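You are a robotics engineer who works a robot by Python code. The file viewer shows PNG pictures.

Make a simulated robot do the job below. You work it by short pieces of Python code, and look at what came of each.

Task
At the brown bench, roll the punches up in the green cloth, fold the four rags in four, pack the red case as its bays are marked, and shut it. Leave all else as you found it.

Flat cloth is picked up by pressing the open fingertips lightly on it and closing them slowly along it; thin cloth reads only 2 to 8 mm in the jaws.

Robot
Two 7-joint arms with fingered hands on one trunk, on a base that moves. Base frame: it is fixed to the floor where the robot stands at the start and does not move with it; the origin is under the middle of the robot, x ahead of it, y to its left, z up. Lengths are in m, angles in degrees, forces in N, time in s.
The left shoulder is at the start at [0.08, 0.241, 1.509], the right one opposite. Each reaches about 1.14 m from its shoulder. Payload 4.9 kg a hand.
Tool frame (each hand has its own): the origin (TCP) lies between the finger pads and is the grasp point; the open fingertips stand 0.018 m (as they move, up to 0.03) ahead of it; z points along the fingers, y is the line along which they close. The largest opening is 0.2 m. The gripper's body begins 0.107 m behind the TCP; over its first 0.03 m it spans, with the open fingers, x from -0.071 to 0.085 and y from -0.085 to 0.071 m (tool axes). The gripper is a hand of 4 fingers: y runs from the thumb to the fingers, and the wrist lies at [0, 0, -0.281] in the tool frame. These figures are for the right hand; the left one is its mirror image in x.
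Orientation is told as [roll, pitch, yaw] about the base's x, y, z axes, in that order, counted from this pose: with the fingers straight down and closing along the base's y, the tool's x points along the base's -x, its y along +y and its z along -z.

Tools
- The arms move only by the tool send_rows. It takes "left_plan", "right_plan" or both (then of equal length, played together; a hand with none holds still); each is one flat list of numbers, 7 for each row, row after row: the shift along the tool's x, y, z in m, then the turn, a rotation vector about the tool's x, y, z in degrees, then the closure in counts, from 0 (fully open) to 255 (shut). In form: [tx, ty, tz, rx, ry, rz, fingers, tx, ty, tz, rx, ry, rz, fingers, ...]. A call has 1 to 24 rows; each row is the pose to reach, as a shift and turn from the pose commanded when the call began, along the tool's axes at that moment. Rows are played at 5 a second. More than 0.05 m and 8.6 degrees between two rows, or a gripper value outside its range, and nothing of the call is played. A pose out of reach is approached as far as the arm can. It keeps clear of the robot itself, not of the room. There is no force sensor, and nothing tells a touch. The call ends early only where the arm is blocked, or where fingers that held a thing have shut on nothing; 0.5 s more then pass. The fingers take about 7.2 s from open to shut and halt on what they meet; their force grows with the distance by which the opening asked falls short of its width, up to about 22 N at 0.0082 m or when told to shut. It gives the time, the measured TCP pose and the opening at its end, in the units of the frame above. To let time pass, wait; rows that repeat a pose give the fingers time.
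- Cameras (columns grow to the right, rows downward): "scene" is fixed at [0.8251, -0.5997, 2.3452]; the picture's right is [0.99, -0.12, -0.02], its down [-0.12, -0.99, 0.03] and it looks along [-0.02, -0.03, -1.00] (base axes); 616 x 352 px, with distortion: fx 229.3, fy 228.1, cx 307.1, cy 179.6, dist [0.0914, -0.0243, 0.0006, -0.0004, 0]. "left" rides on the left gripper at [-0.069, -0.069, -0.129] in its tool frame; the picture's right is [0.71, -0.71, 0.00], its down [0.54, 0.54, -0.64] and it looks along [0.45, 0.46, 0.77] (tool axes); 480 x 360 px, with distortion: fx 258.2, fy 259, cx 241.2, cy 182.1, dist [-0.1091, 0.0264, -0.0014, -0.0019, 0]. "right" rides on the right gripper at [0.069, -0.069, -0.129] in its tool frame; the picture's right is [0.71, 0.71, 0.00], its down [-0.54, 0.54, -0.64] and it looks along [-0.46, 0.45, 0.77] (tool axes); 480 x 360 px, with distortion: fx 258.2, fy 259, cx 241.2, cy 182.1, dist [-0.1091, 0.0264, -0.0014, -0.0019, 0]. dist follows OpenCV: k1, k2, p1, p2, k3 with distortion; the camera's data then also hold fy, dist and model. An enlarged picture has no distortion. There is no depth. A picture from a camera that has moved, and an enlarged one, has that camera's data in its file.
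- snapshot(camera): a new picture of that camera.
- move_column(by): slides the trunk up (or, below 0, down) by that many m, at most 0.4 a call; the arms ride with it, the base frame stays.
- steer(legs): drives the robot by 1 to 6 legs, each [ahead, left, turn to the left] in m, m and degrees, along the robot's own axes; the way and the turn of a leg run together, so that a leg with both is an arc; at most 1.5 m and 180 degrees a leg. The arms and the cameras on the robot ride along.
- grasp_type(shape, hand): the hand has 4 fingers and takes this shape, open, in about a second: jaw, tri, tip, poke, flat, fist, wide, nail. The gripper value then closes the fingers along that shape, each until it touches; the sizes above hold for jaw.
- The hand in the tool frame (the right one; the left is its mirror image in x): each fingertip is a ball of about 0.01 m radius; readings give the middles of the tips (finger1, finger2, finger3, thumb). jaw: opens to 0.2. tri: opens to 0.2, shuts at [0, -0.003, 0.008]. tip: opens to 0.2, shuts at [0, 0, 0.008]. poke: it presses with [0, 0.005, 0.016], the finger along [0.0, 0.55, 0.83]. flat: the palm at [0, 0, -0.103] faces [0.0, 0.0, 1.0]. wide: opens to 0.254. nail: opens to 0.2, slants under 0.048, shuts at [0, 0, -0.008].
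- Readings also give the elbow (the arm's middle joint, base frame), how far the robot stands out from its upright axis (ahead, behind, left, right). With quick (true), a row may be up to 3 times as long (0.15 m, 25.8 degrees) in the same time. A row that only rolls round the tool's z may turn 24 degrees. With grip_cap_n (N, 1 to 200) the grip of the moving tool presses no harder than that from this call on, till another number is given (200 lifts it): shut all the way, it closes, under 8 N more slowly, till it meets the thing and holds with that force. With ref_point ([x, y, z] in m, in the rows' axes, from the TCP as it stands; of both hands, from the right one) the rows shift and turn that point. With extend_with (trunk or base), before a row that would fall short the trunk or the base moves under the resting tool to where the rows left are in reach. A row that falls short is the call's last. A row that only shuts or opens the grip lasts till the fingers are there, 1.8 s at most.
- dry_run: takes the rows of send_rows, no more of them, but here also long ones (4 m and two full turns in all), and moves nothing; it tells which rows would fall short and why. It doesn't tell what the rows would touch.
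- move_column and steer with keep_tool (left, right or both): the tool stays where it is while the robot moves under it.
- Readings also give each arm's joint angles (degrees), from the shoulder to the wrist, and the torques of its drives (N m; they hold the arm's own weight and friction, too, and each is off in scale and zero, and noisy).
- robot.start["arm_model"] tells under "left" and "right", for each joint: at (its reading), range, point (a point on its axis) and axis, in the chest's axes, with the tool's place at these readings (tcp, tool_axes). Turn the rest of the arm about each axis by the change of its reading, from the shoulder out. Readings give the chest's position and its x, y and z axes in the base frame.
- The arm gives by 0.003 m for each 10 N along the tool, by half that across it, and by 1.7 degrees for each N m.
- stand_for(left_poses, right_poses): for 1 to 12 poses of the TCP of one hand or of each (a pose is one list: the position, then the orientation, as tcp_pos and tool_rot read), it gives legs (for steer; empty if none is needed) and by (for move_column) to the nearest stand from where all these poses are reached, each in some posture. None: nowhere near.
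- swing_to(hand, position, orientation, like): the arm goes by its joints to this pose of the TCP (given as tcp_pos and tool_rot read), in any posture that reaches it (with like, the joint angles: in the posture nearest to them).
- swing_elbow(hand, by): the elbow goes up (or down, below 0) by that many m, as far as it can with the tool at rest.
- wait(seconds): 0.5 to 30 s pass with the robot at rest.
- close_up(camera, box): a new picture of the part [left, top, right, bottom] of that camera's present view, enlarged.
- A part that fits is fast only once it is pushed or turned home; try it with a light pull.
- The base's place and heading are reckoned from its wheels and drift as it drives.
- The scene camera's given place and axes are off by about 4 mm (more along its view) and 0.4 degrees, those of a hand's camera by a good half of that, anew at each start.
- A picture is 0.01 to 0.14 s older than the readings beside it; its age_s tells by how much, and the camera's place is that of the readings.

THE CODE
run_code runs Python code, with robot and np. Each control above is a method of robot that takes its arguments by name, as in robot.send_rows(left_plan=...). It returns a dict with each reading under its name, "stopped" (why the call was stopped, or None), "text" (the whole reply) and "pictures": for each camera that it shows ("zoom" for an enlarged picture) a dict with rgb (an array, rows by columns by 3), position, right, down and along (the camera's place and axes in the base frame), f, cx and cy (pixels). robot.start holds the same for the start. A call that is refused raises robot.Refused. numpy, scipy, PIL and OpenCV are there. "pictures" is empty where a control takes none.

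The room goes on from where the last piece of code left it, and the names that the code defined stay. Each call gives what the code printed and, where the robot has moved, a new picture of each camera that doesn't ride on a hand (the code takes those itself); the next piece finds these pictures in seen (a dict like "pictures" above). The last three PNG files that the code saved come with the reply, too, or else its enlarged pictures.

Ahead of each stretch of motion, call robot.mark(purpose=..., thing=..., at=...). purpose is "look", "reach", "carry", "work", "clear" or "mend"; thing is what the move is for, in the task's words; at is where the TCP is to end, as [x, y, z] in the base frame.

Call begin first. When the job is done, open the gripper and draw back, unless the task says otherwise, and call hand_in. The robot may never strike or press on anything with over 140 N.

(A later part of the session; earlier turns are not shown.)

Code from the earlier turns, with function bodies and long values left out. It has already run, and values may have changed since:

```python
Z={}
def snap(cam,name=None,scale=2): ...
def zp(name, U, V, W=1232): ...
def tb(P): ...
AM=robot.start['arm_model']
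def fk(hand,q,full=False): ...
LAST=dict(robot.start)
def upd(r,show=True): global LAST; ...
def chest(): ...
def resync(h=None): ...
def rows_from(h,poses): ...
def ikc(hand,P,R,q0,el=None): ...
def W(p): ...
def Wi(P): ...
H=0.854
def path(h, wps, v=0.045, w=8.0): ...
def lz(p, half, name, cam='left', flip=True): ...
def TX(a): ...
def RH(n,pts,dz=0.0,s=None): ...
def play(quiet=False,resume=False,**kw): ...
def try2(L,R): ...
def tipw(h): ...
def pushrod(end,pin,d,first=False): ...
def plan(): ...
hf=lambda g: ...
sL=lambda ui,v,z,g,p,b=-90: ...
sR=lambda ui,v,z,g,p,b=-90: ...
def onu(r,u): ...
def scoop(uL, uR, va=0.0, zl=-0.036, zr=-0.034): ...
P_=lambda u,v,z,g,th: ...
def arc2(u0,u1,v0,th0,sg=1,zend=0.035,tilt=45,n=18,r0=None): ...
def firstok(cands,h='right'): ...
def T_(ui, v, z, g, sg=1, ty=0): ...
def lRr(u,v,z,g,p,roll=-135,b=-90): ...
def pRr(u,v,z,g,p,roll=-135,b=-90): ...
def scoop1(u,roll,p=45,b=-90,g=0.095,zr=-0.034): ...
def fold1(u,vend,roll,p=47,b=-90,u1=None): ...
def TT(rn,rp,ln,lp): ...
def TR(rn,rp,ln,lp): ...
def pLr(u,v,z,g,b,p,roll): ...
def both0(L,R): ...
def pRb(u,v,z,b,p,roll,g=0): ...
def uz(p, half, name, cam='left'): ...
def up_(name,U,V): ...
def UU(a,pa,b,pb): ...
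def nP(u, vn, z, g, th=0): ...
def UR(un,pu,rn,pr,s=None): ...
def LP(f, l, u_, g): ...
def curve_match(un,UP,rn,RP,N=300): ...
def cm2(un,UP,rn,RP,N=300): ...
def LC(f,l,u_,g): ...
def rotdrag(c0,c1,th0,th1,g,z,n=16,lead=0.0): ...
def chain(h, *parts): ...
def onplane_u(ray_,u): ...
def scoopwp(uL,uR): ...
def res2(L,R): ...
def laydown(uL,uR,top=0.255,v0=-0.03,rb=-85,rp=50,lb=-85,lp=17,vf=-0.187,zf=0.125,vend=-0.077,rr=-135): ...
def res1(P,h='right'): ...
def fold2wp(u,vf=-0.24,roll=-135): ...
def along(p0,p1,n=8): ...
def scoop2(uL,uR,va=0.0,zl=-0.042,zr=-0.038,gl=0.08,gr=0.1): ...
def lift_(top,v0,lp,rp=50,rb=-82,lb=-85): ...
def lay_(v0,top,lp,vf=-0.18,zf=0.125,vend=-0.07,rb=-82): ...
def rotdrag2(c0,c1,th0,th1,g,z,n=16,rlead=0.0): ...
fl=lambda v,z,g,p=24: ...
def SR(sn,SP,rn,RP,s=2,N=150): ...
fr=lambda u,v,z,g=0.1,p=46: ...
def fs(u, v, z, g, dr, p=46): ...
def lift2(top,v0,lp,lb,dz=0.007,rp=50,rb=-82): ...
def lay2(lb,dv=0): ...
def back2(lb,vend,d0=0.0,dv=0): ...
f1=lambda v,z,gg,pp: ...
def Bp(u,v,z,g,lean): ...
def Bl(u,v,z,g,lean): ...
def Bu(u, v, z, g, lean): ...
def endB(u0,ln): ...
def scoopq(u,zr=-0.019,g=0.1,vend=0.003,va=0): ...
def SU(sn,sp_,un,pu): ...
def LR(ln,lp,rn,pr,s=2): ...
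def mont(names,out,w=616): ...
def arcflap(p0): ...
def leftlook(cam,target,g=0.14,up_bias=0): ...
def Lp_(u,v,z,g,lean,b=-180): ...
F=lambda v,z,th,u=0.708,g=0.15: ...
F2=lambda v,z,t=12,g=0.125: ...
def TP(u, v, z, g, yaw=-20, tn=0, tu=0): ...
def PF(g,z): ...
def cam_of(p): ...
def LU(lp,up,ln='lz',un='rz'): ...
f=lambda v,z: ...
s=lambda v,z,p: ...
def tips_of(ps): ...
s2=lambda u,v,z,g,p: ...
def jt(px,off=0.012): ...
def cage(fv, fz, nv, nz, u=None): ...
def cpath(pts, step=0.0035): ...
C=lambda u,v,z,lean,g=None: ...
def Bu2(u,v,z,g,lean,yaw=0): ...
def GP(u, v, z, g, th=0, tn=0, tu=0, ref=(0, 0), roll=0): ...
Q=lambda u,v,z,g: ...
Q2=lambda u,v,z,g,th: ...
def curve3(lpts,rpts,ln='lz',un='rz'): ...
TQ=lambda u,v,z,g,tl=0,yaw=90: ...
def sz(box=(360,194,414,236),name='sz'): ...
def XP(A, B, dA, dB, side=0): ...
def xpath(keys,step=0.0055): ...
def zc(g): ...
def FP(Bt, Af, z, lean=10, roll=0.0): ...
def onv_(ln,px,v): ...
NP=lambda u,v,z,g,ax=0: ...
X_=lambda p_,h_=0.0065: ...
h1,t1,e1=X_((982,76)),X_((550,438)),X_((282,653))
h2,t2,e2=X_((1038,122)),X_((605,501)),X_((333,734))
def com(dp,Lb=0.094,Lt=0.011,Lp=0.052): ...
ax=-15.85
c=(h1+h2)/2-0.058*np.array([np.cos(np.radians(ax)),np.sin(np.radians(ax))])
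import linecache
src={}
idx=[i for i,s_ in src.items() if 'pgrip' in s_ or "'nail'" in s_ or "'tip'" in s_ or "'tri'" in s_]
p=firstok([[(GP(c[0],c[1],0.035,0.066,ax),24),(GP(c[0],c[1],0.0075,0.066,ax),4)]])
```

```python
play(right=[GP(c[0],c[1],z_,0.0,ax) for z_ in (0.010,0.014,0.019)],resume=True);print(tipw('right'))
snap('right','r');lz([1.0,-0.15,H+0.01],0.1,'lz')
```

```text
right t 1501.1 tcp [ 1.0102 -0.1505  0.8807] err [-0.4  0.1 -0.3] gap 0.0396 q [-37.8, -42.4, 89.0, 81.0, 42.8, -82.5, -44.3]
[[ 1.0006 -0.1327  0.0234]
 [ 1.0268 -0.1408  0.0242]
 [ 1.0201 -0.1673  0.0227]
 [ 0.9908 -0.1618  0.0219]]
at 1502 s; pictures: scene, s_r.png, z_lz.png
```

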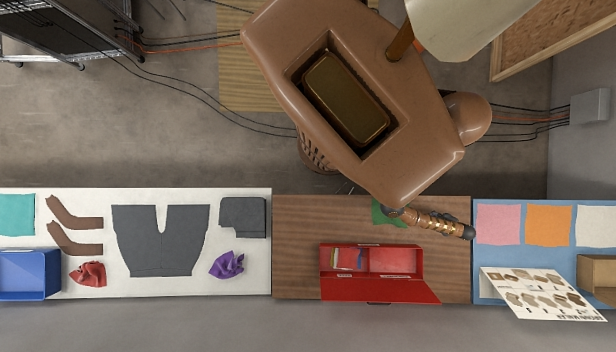

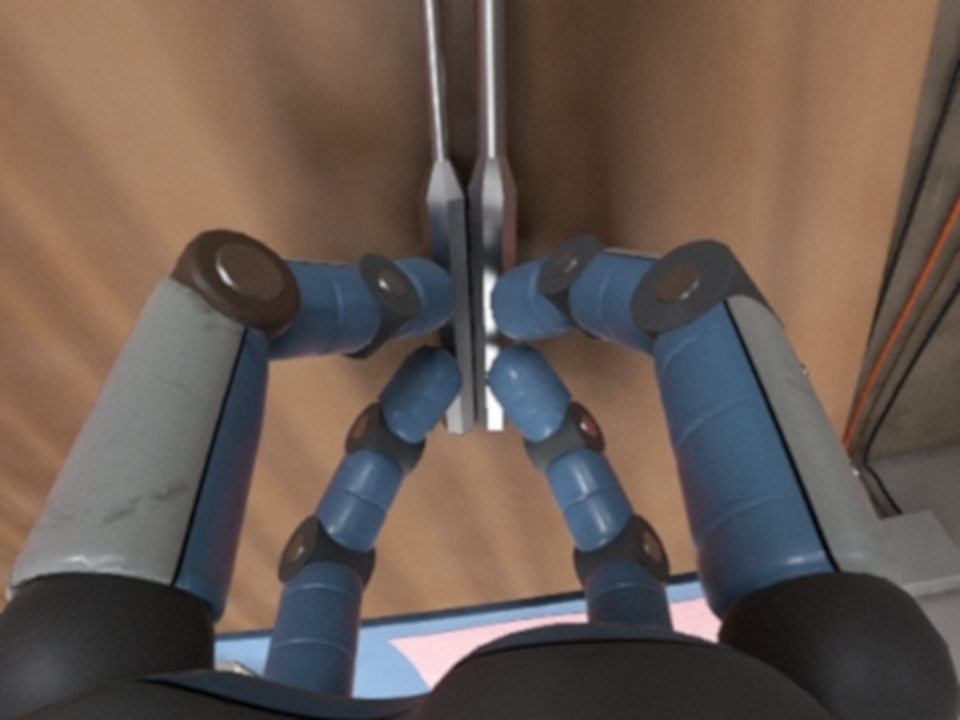

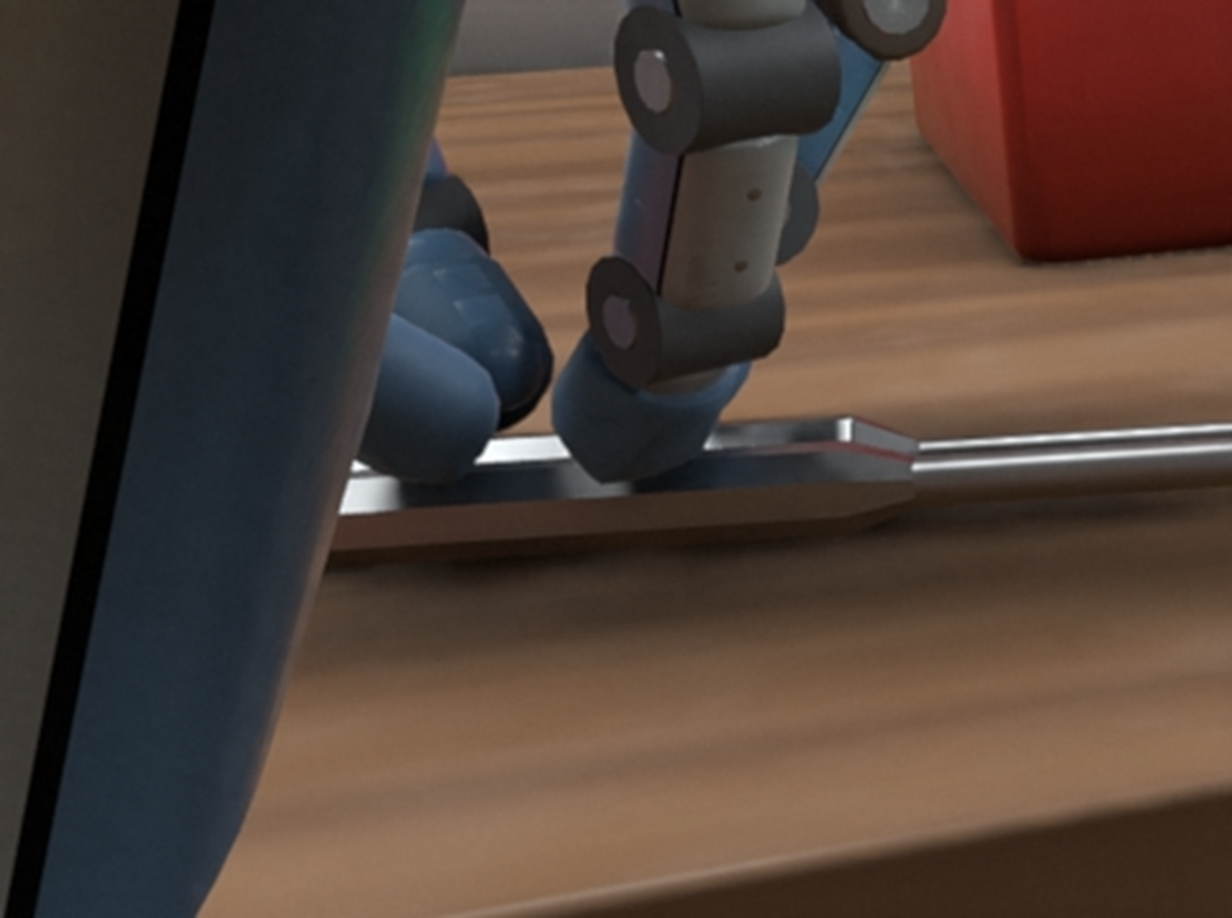

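```python
RH('r',[(458,430),(495,428),(433,0),(488,0),(442,160),(492,158)],0.007,2)
e_=np.array([np.cos(np.radians(ax)),np.sin(np.radians(ax))]);n_=np.array([-e_[1],e_[0]]);hm=(h1+h2)/2
def TH(d,s,z,g=0.1):
    q=hm-e_*d+n_*s;return GP(q[0],q[1],z,g,ax,-15,-15,(-1,-1))
print(tips_of(TH(0.135,0,0.008)).round(3))
p=firstok([[(GP(c[0],c[1],0.04,0.05,ax),3),(TH(0.14,0,0.03),9),(TH(0.14,0,0.0085),4),(TH(0.058,0,0.0085),7)]])
play(right=p,resume=True);print(tipw('right'))
snap('right','r');lz([1.0,-0.15,H+0.01],0.1,'lz')
```

```text
(458, 430) [ 1.0661 -0.1765]
(495, 428) [ 1.0692 -0.1612]
(433, 0) [ 0.9207 -0.1363]
(488, 0) [ 0.9245 -0.1235]
(442, 160) [ 0.9589 -0.1469]
(492, 158) [ 0.9623 -0.133 ]
[[ 0.953 -0.05   0.029]
 [ 1.031 -0.072  0.051]
 [ 1.015 -0.152  0.03 ]
 [ 0.937 -0.13   0.008]]
cand 0 23
right t 1506.8 tcp [ 1.0565 -0.1233  0.891 ] err [ 0.9 -0.2 -0.4] gap 0.0996 q [-32.4, -38.1, 92.5, 81.1, 55.5, -72.4, -57.3]
[[ 1.0283 -0.0707  0.029 ]
 [ 1.1065 -0.0934  0.051 ]
 [ 1.0901 -0.1726  0.0288]
 [ 1.0108 -0.151   0.0068]]
at 1507 s; pictures: scene, s_r.png, z_lz.png
```

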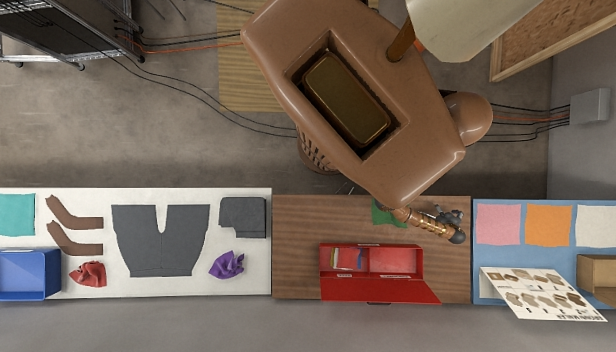

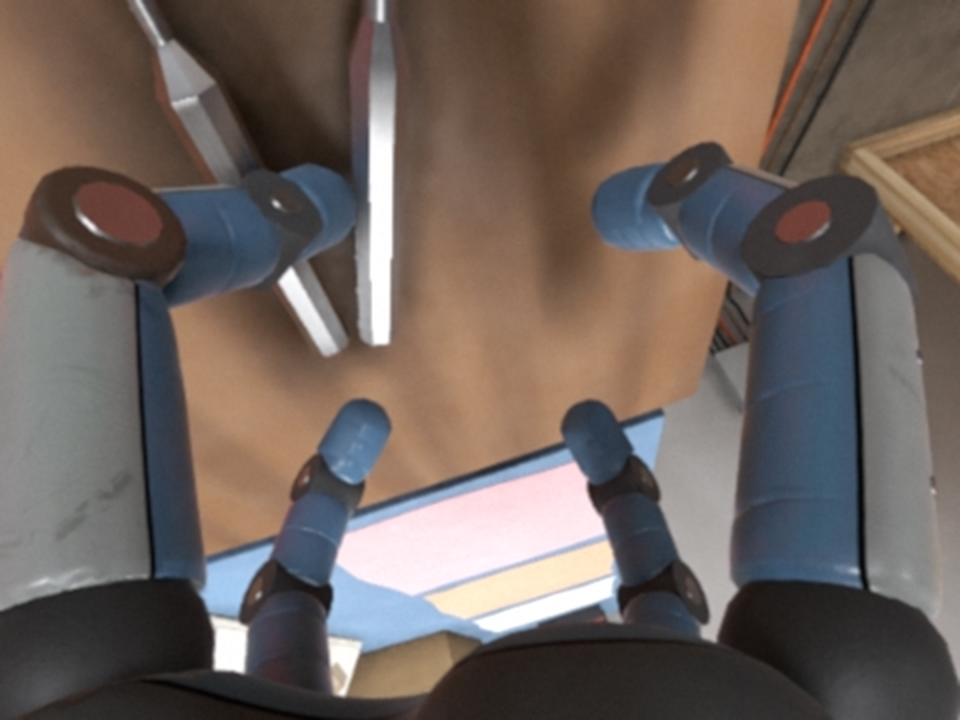

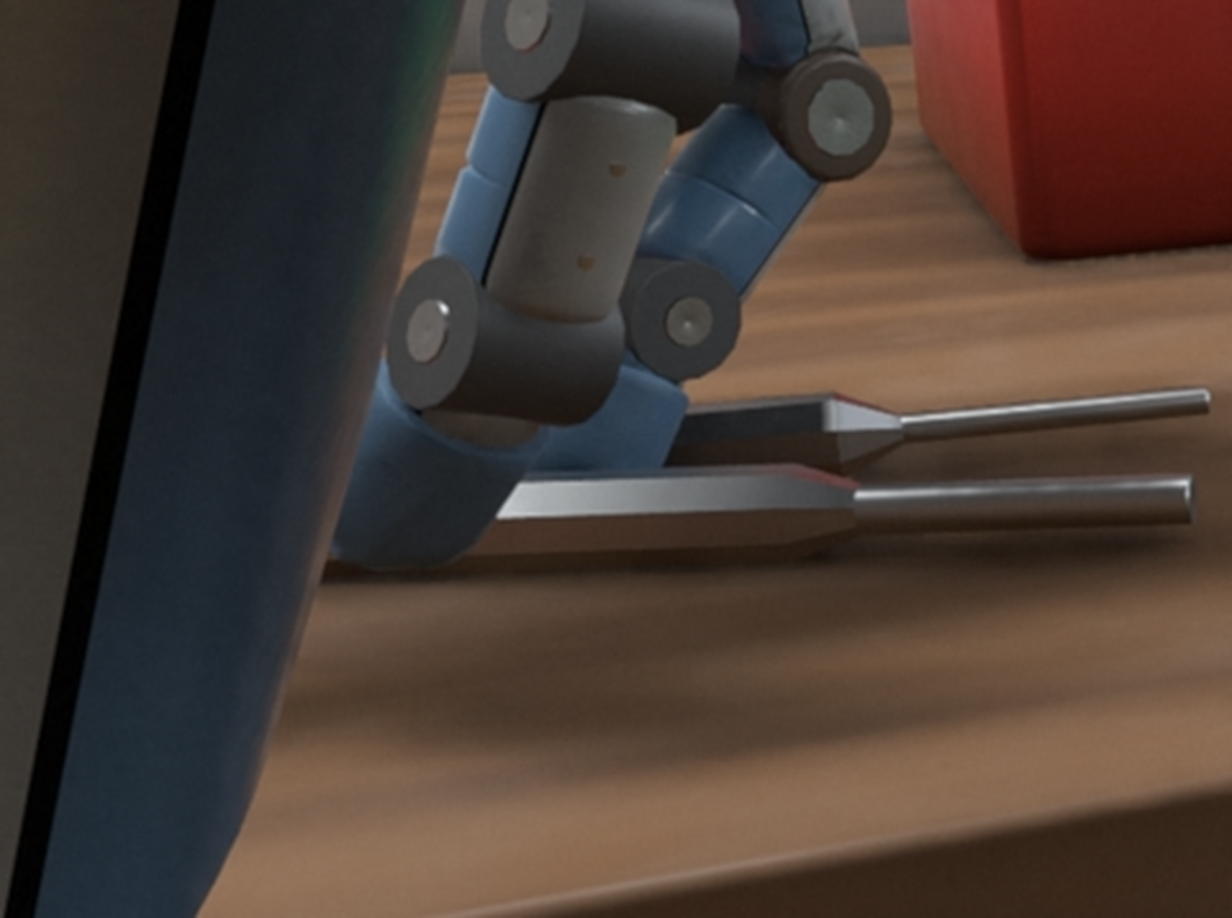

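```python
cq=hm-e_*0.06+n_*0.04
p=firstok([[(TH(0.052,0.025,0.0085),4),(TH(0.052,0.022,0.035,0.09),2),(GP(cq[0],cq[1],0.045,0.044,ax+4),9)]])
play(right=p,resume=True);snap('right','r');uz([1.0,-0.125,H+0.007],0.11,'rz','right')
```

```text
cand 0 15
right t 1510.4 tcp [ 1.0198 -0.1119  0.9069] err [ 0.2 -0.4 -0.1] gap 0.0474 q [-36.6, -43.0, 86.0, 88.3, 43.0, -86.0, -42.4]
at 1510 s; pictures: scene, s_r.png, z_rz.png
```

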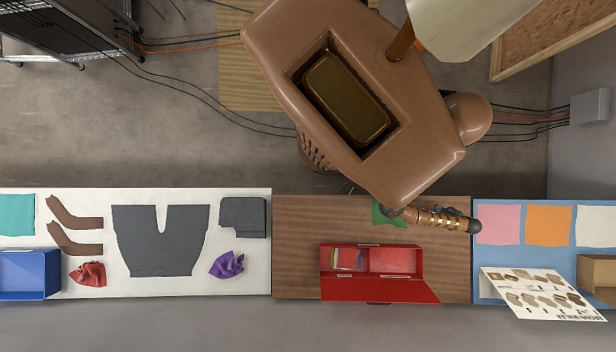

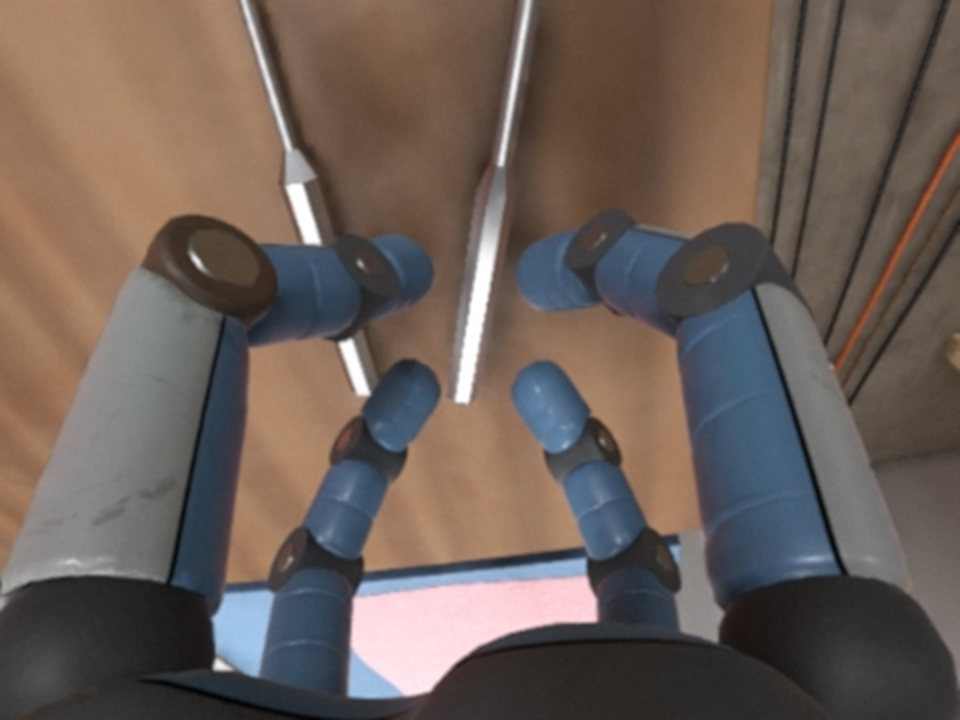

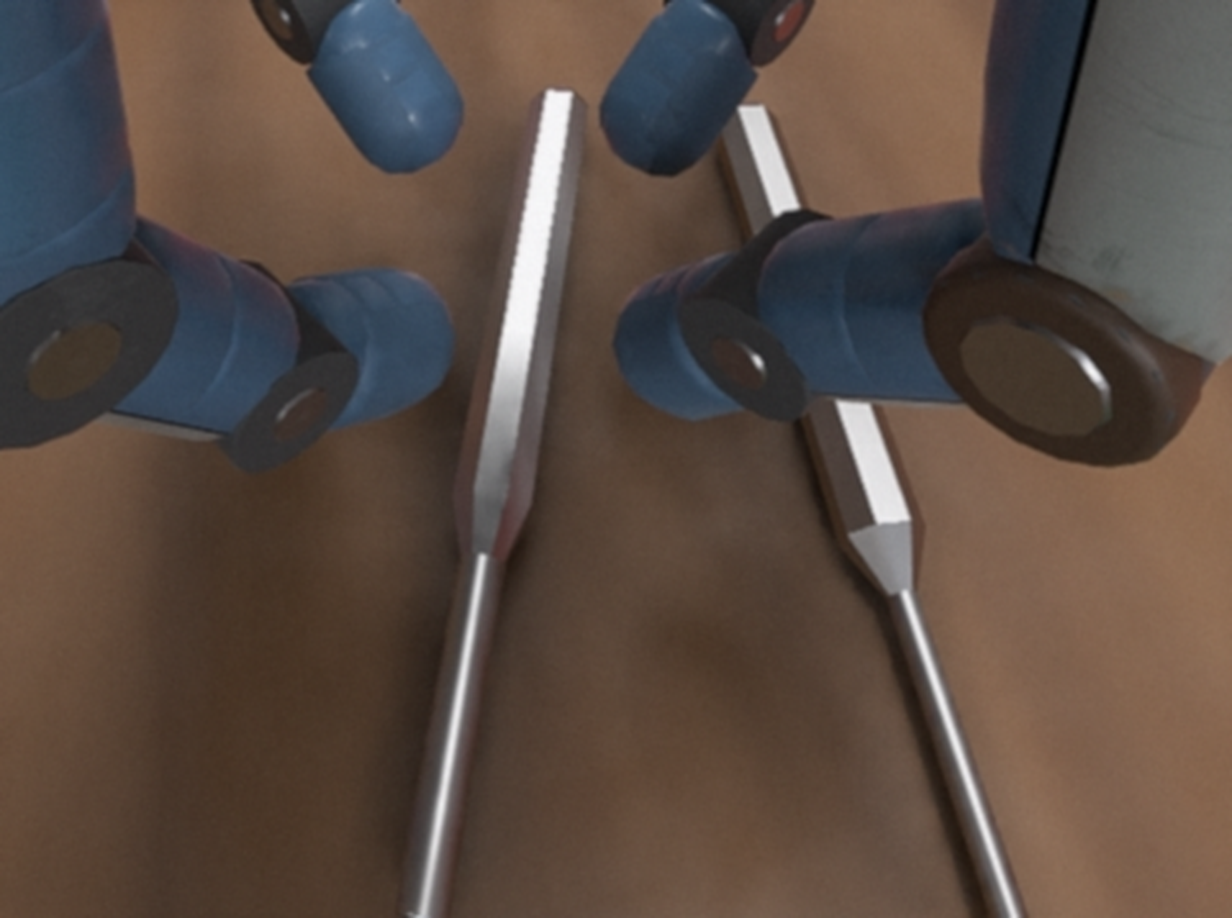

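```python
def rod(hp,ep,d):
    a=X_(hp,0.007);b=X_(ep,0.007);e=(a-b)/np.linalg.norm(a-b);print('head',a.round(4),'dir',np.degrees(np.arctan2(e[1],e[0])).round(1));return a-e*d,np.degrees(np.arctan2(e[1],e[0]))
# the head's top edge is seen, so its middle is taken a little lower in the picture
cA,aA=rod((558,104),(426,905),0.059);cB,aB=rod((748,120),(998,905),0.056);print(cA,cB,X_((558,90),0.014),X_((752,106),0.014))
p=firstok([[(GP(cA[0],cA[1],0.025,0.038,aA),3),(GP(cA[0],cA[1],0.008,0.038,aA),3)]])
robot.mark(purpose='reach',thing='first punch',at=W([cA[0],cA[1],H+0.016]).tolist())
play(right=p,resume=True)
play(right=[GP(cA[0],cA[1],0.008,0.0,aA)],resume=True,grip_cap_n=12);print(tipw('right'))
robot.mark(purpose='carry',thing='first punch to the green cloth',at=W([0.777,-0.071,H+0.02]).tolist())
play(right=path('right',[(GP(cA[0],cA[1],0.028,0.0,aA),3)]));print(tipw('right'))
snap('right','r');lz([1.0,-0.13,H+0.02],0.1,'lz')
```

```text
head [ 1.0831 -0.1361] dir -20.3
head [ 1.0687 -0.1788] dir -6.9
[ 1.0278 -0.1156] [ 1.0131 -0.172 ] [ 1.0811 -0.1354] [ 1.0668 -0.1778]
cand 0 6
right t 1512.1 tcp [ 1.0279 -0.1153  0.8697] err [ 0.1  0.3 -0.3] gap 0.0384 q [-39.3, -40.5, 87.8, 82.2, 40.7, -82.5, -36.3]
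right t 1513.6 tcp [ 1.028  -0.1158  0.8713] err [ 0.2 -0.2  1.3] gap 0.024 q [-39.4, -40.6, 87.9, 82.2, 40.8, -82.6, -36.4]
[[ 1.0242 -0.0999  0.0127]
 [ 1.0408 -0.106   0.0118]
 [ 1.0325 -0.1309  0.0114]
 [ 1.0136 -0.1225  0.0126]]
right t 1514.7 tcp [ 1.0283 -0.1154  0.8899] err [ 0.5  0.2 -0.1] gap 0.0228 q [-38.6, -40.8, 88.6, 84.9, 40.7, -85.1, -35.9]
[[ 1.0249 -0.101   0.0306]
 [ 1.041  -0.1063  0.0308]
 [ 1.03   -0.1298  0.0306]
 [ 1.0141 -0.1218  0.0306]]
at 1515 s; pictures: scene, s_r.png, z_lz.png
```

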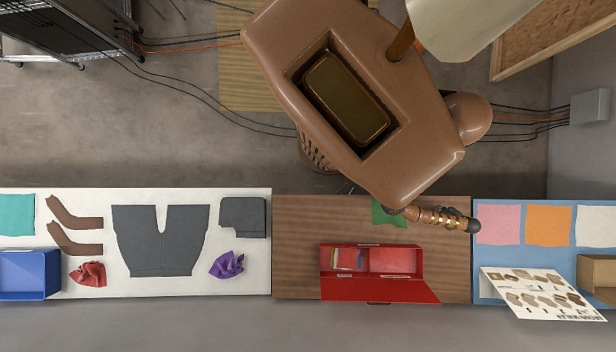

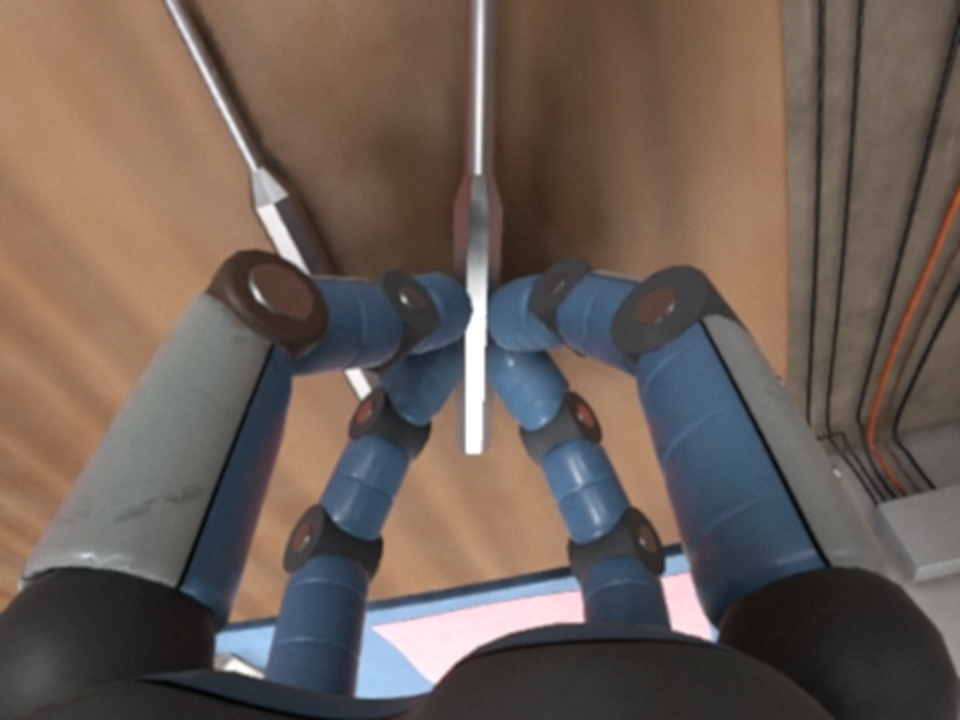

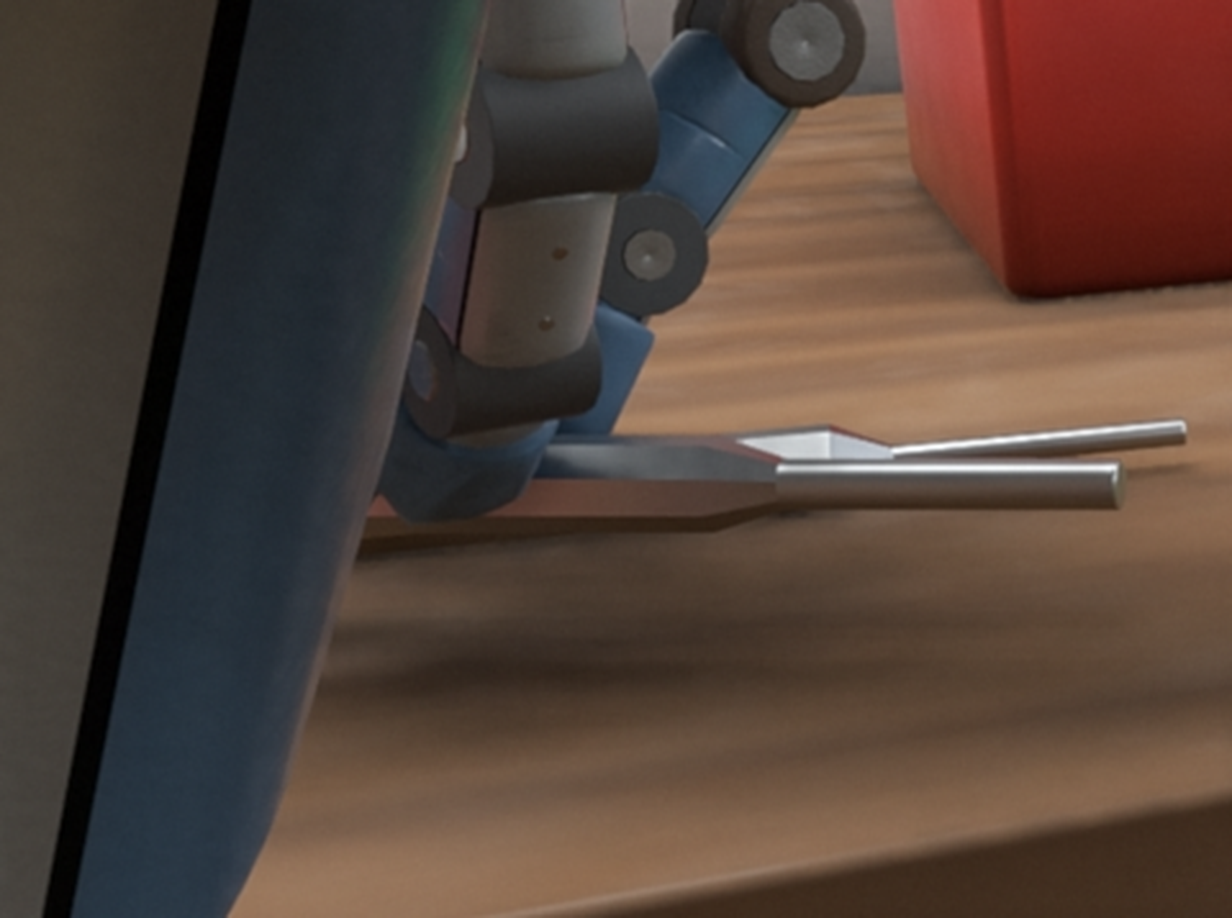

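```python
p=firstok([[(GP(0.98,-0.105,0.04,0,-15),2),(GP(0.80,-0.074,0.04,0,2),6),(GP(0.777,-0.071,0.025,0,4),2),(GP(0.777,-0.071,0.0112,0,4),3)]])
play(right=p)
robot.mark(purpose='clear',thing='first punch on the green cloth',at=W([0.777,-0.071,H+0.04]).tolist())
play(right=[GP(0.777,-0.071,0.0112,0.036,4)],resume=True,quiet=True)
play(right=path('right',[(GP(0.777,-0.071,0.04,0.04,4),2)]),resume=True,quiet=True)
uz([0.76,-0.07,H+0.007],0.12,'rz','right');lz([0.76,-0.07,H+0.0],0.16,'lz')
robot.mark(purpose='reach',thing='second punch',at=W([cB[0],cB[1],H+0.016]).tolist())
p=firstok([[(GP(cB[0]-0.02,cB[1]+0.01,0.045,0.04,aB),7),(GP(cB[0],cB[1],0.025,0.038,aB),2),(GP(cB[0],cB[1],0.008,0.038,aB),3)]])
play(right=p,resume=True)
play(right=[GP(cB[0],cB[1],0.008,0.0,aB)],resume=True,grip_cap_n=12);print(tipw('right'))
snap('right','r')
```

```text
cand 0 13
right t 1517.8 tcp [ 0.7767 -0.0705  0.8736] err [-0.2  0.6  0.4] gap 0.0225 q [3.1, -51.3, 55.1, 108.4, 41.1, -76.8, -62.7]
cand 0 12
right t 1522.9 tcp [ 1.014  -0.1719  0.8697] err [ 0.9  0.  -0.3] gap 0.0384 q [-40.5, -45.3, 87.8, 75.9, 46.2, -78.5, -54.0]
right t 1524.4 tcp [ 1.0136 -0.1723  0.8715] err [ 0.5 -0.3  1.5] gap 0.0222 q [-40.4, -45.4, 87.7, 76.1, 46.1, -78.6, -53.9]
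[[ 1.0065 -0.159   0.0115]
 [ 1.0234 -0.1602  0.0115]
 [ 1.021  -0.1866  0.0132]
 [ 1.0012 -0.1822  0.0128]]
at 1524 s; pictures: scene, z_rz.png, z_lz.png, s_r.png
```

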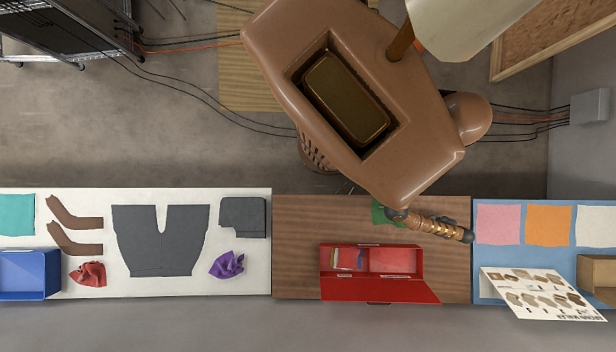

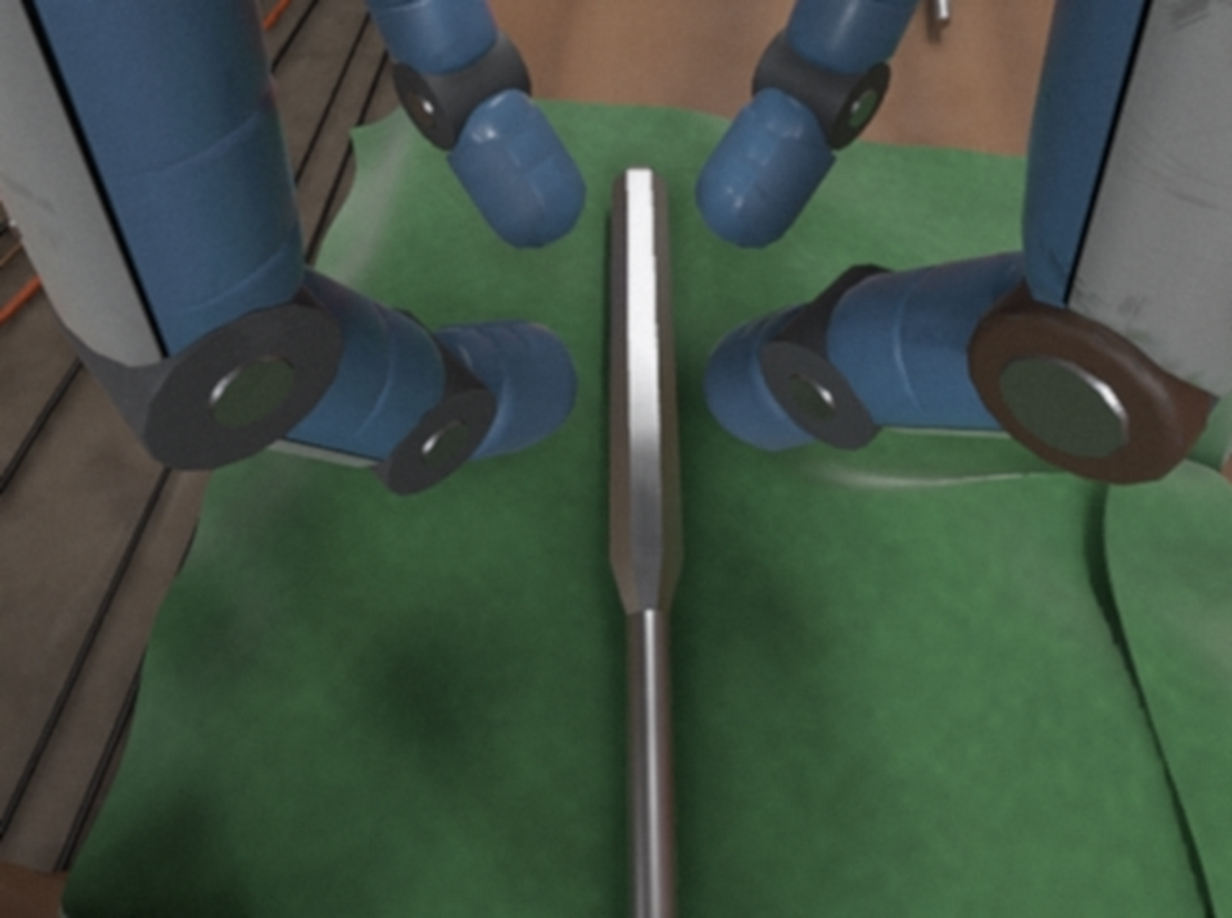

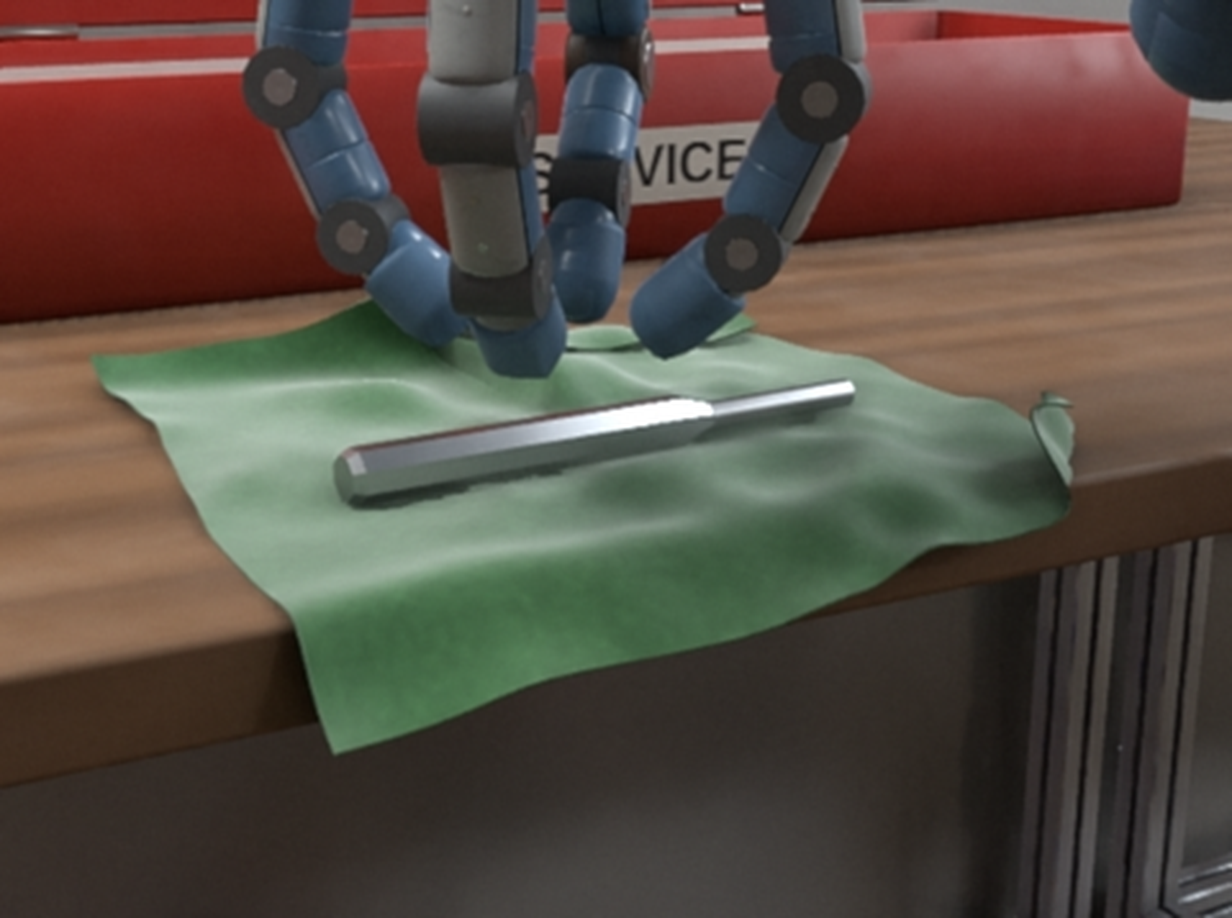

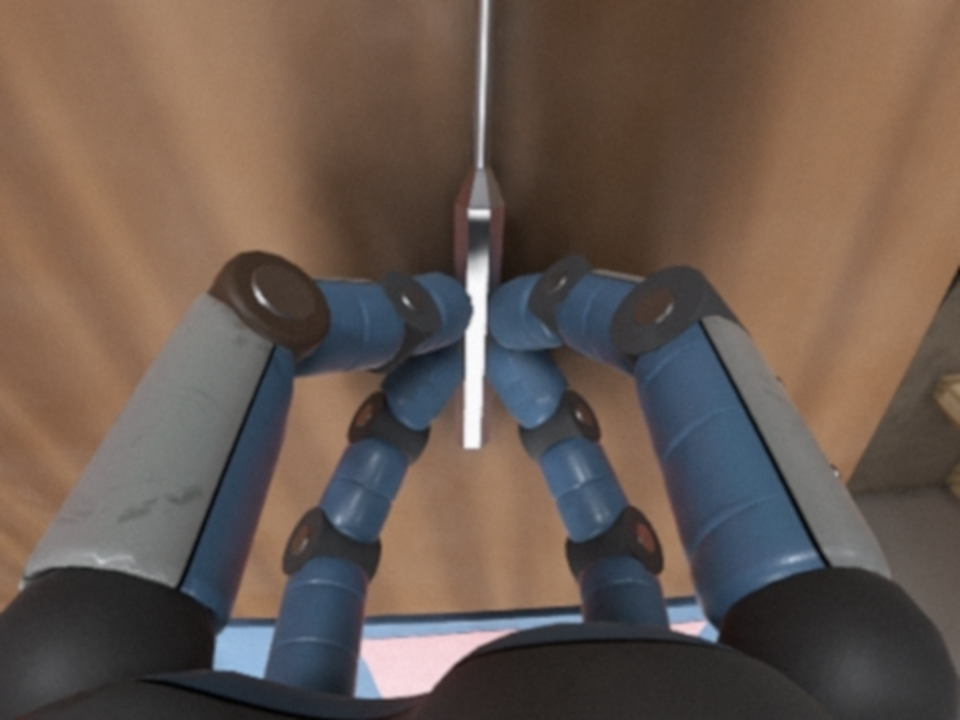

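```python
print(X_((640,180),0.0085),X_((655,915),0.0085))
robot.mark(purpose='carry',thing='second punch to the green cloth',at=W([0.781,-0.087,H+0.03]).tolist())
p=firstok([[(GP(cB[0],cB[1],0.028,0,aB),3),(GP(0.97,-0.155,0.045,0,-5),2),(GP(0.80,-0.09,0.045,0,3),6),(GP(0.781,-0.0868,0.034,0,4),2),(GP(0.781,-0.0868,0.0215,0,4),3)]])
play(right=p)
robot.mark(purpose='clear',thing='second punch on the green cloth',at=W([0.781,-0.087,H+0.05]).tolist())
play(right=[GP(0.781,-0.0868,0.0215,0.03,4)],resume=True,quiet=True)
play(right=path('right',[(GP(0.781,-0.0868,0.05,0.04,4),2)]),resume=True,quiet=True)
uz([0.76,-0.08,H+0.007],0.12,'rz','right');lz([0.76,-0.07,H+0.0],0.16,'lz')
```

```text
[ 0.8363 -0.0703] [ 0.6855 -0.081 ]
cand 0 16
right t 1528.0 tcp [ 0.7811 -0.0857  0.8832] err [ 0.2  1.1 -0.3] gap 0.021 q [2.3, -50.7, 57.8, 107.6, 42.0, -78.3, -64.1]
at 1530 s; pictures: scene, z_rz.png, z_lz.png
```

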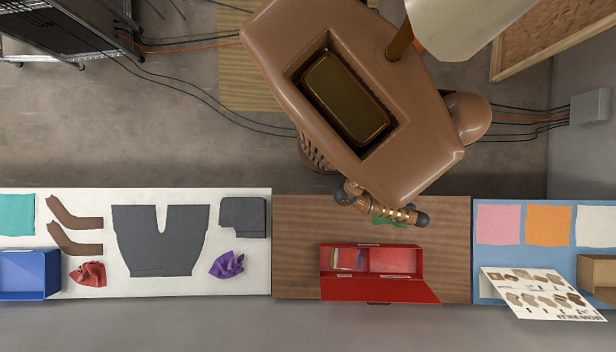

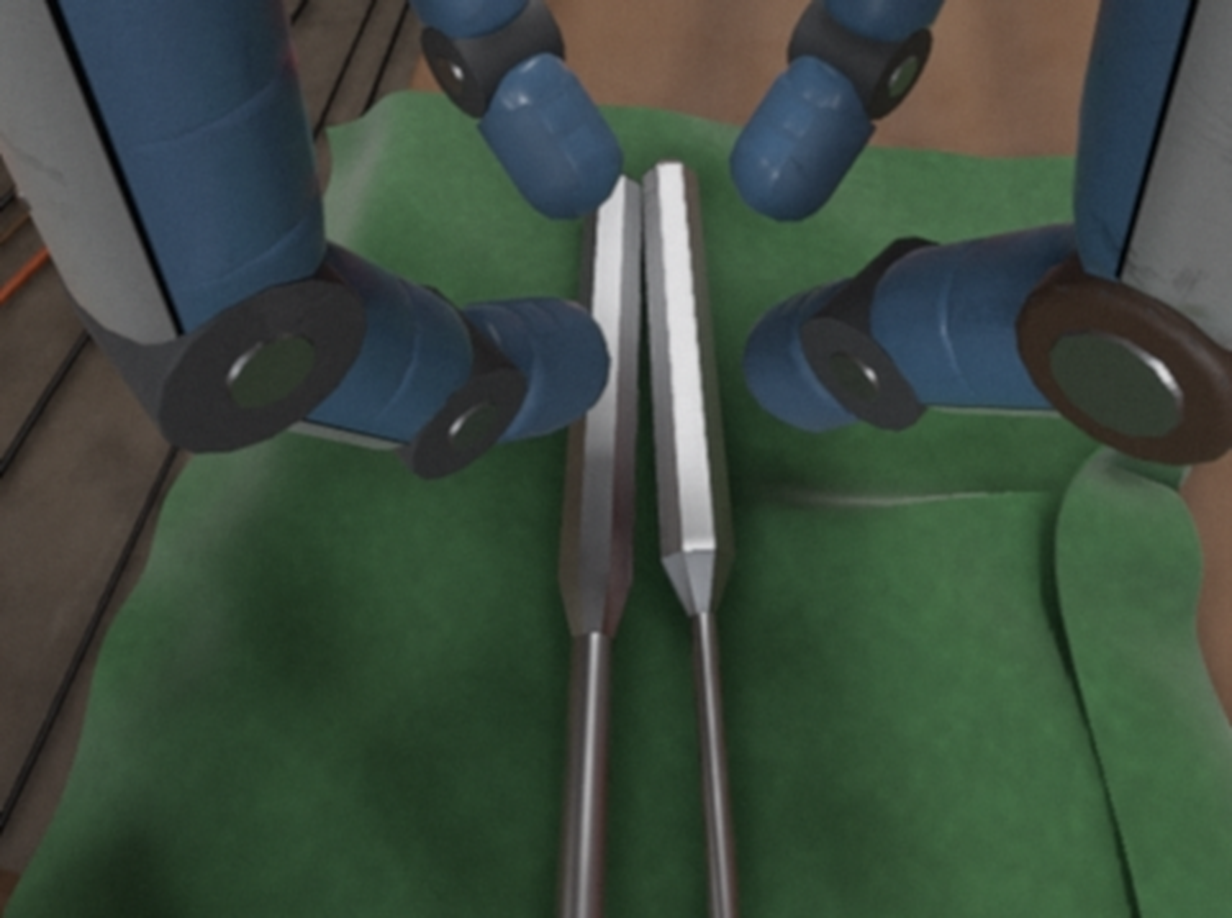

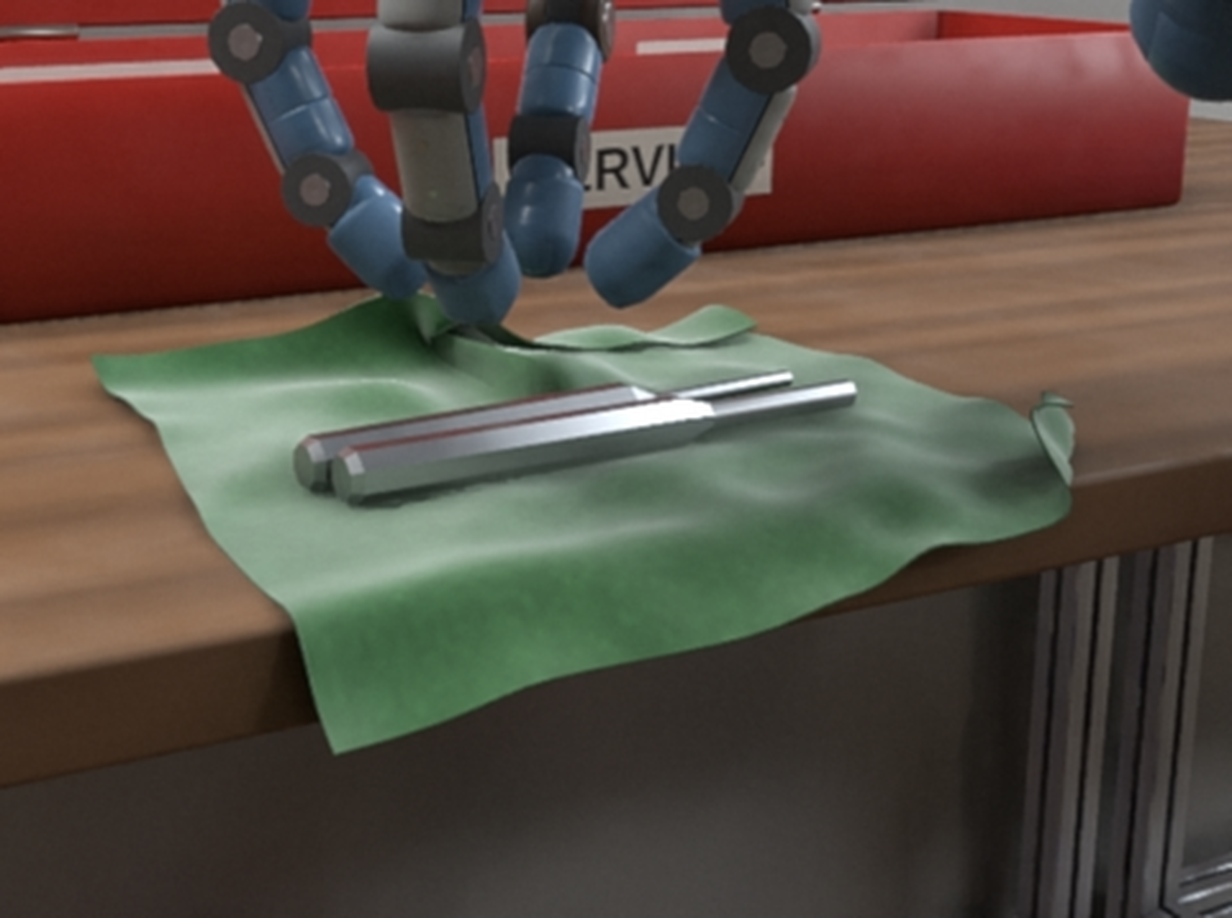

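```python
Z['ksz']=sz((345,192,425,238))
o,d=zp('sz',800,262)
print([tb(o+d*(z_-o[2])/d[2]).round(3).tolist() for z_ in (1.45,1.55,1.65,1.75)])
FZ=lambda u,v,z,g,th=0,tn=0,tu=0:GP(u,v,z-H,g,th,tn,tu)
wp=[GP(0.82,-0.02,0.08,0.04,10),GP(0.85,0.13,0.05,0.04,20),FZ(0.82,0.14,0.70,0.04,30),FZ(0.78,0.14,0.52,0.04,40)]
p=path('right',wp);print(len(p))
r=robot.dry_run(right_plan=rows_from('right',p));print(r['text']);print([k for k in r])
Cp,Ca=chest();_,_,pts=fk('right',LAST['right_joint angles'],True);print([Wi(Cp+Ca@q).round(3).tolist() for q in pts]);print(np.array(AM['right']['range']))
_,_,pts=fk('left',LAST['left_joint angles'],True);print([Wi(Cp+Ca@q).round(3).tolist() for q in pts],tipw('left'))
```

```text
[[0.579, 0.003, 1.45], [0.542, 0.019, 1.55], [0.505, 0.035, 1.65], [0.468, 0.051, 1.75]]
16
right hand would fall short: row 10, 11, 12, 13, 14, 15, 16 (row 10: the arm would meet the other arm; short by 0.01 m and 0.0 degrees; another posture of the arm reaches the last pose; with extend_with the robot looks for a place from which the rows are in reach)
right fingertips at the last pose, as now bent (base frame): [[1.35, -0.664, 0.52], [1.385, -0.642, 0.52], [1.407, -0.676, 0.52], [1.373, -0.699, 0.52]]
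['stopped', 'text', 'right hand would fall short', 'right fingertips at the last pose, as now bent (base frame)', 'pictures']
[[0.632, 0.307, 1.69], [0.633, 0.305, 1.58], [0.551, 0.237, 1.499], [0.394, 0.057, 1.292], [0.508, -0.003, 1.242], [0.777, -0.073, 1.2], [0.777, -0.074, 1.13]]
[[-107.  107.]
 [ -66.  124.]
 [-147.  147.]
 [   2.  147.]
 [-164.  164.]
 [-115.  115.]
 [-172.  172.]]
[[0.309, 0.664, 1.686], [0.309, 0.662, 1.576], [0.406, 0.641, 1.486], [0.65, 0.563, 1.302], [0.763, 0.515, 1.237], [0.995, 0.37, 1.176], [0.977, 0.334, 1.119]] [[0.8848 0.3015 0.0394]
 [0.8258 0.1881 0.1282]
 [0.9633 0.1162 0.1282]
 [1.0224 0.23   0.0403]]
at 1530 s; pictures: scene, z_sz.png
```

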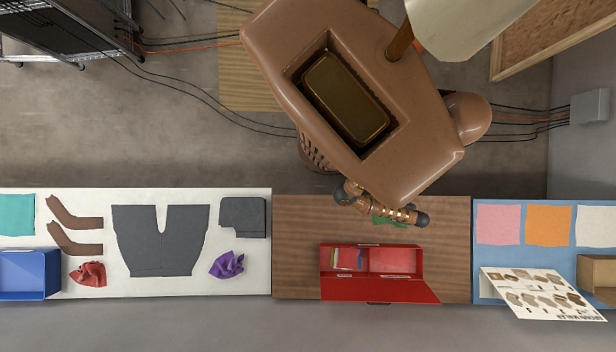

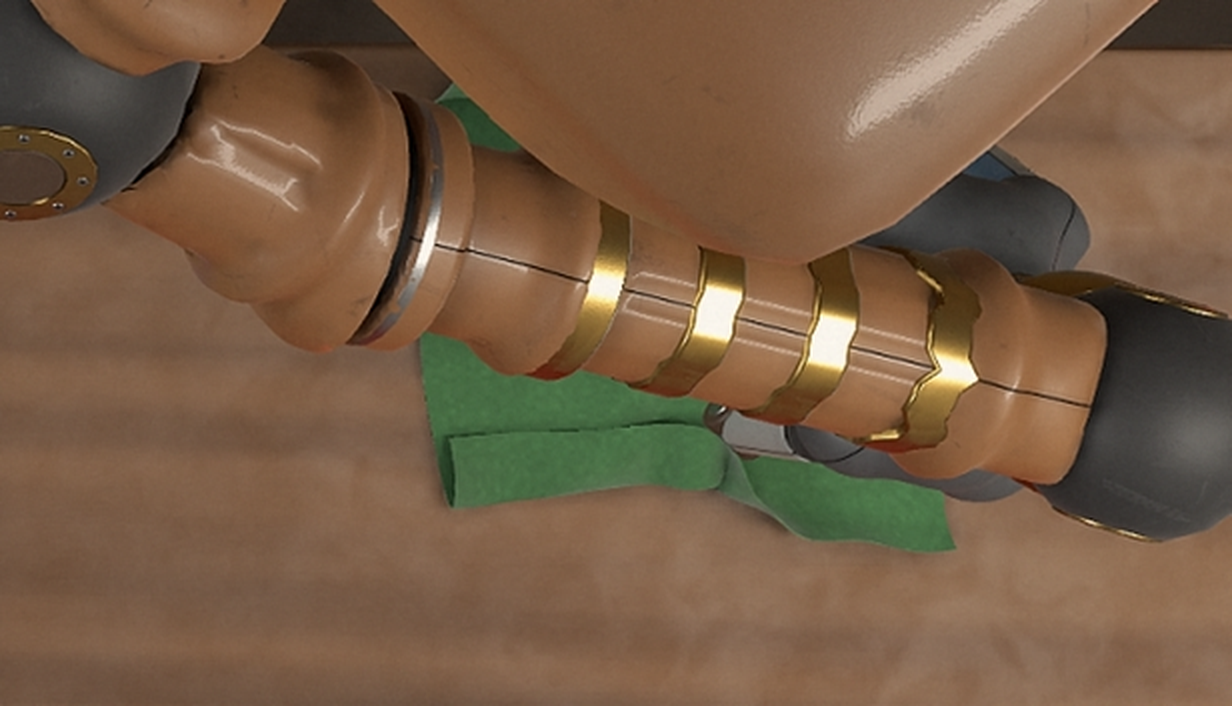

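```python
def sh(h='right'):
    Cp,Ca=chest();_,_,pts=fk(h,LAST[h+'_joint angles'],True);return np.array([Wi(Cp+Ca@q) for q in pts])
pl=firstok([[(leftlook((1.0,0.44,0.17),(0.60,-0.03,-0.35),0.2),8)]],'left');print(tips_of(pl[-1]).round(3))
wp=[GP(0.79,-0.02,0.075,0.04,-10),GP(0.79,0.125,0.05,0.04,-40),FZ(0.76,0.135,0.72,0.04,-75),FZ(0.72,0.13,0.475,0.04,-120)]
pr=path('right',wp);pl=pl+[pl[-1]]*(len(pr)-len(pl));print(len(pr),try2(pl,pr))
q=np.array(LAST['right_joint angles'])
for ps in pr[::2]:
    q,e,a,E=ikc('right',ps[0],ps[1],q);print(q.round(),round(e,3),E.round(3))
```

```text
cand 0 8
[[0.933 0.24  0.066]
 [0.815 0.34  0.065]
 [0.913 0.456 0.038]
 [1.032 0.356 0.039]]
17 True
[  4. -50.  59. 114.  42. -84. -56.] 0.0 [0.423 0.072 1.279]
[ 11. -46.  52. 121.  35. -89. -38.] 0.0 [0.416 0.118 1.253]
[ 19. -43.  40. 126.  27. -90. -20.] 0.0 [0.41  0.165 1.234]
[ 25. -41.  31. 123.  20. -86.  -7.] 0.0 [0.408 0.204 1.222]
[ 31. -39.  26. 113.  17. -78.   3.] 0.0 [0.417 0.236 1.209]
[ 36. -35.  23. 101.  14. -69.  12.] 0.0 [0.436 0.263 1.192]
[ 41. -30.  22.  86.  13. -59.  20.] 0.0 [0.473 0.284 1.172]
[ 45. -22.  23.  67.  12. -48.  27.] 0.0 [0.528 0.293 1.151]
[ 49.  -8.  36.  38.   9. -33.  25.] 0.0 [0.63  0.282 1.133]
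at 1530 s; pictures: scene
```

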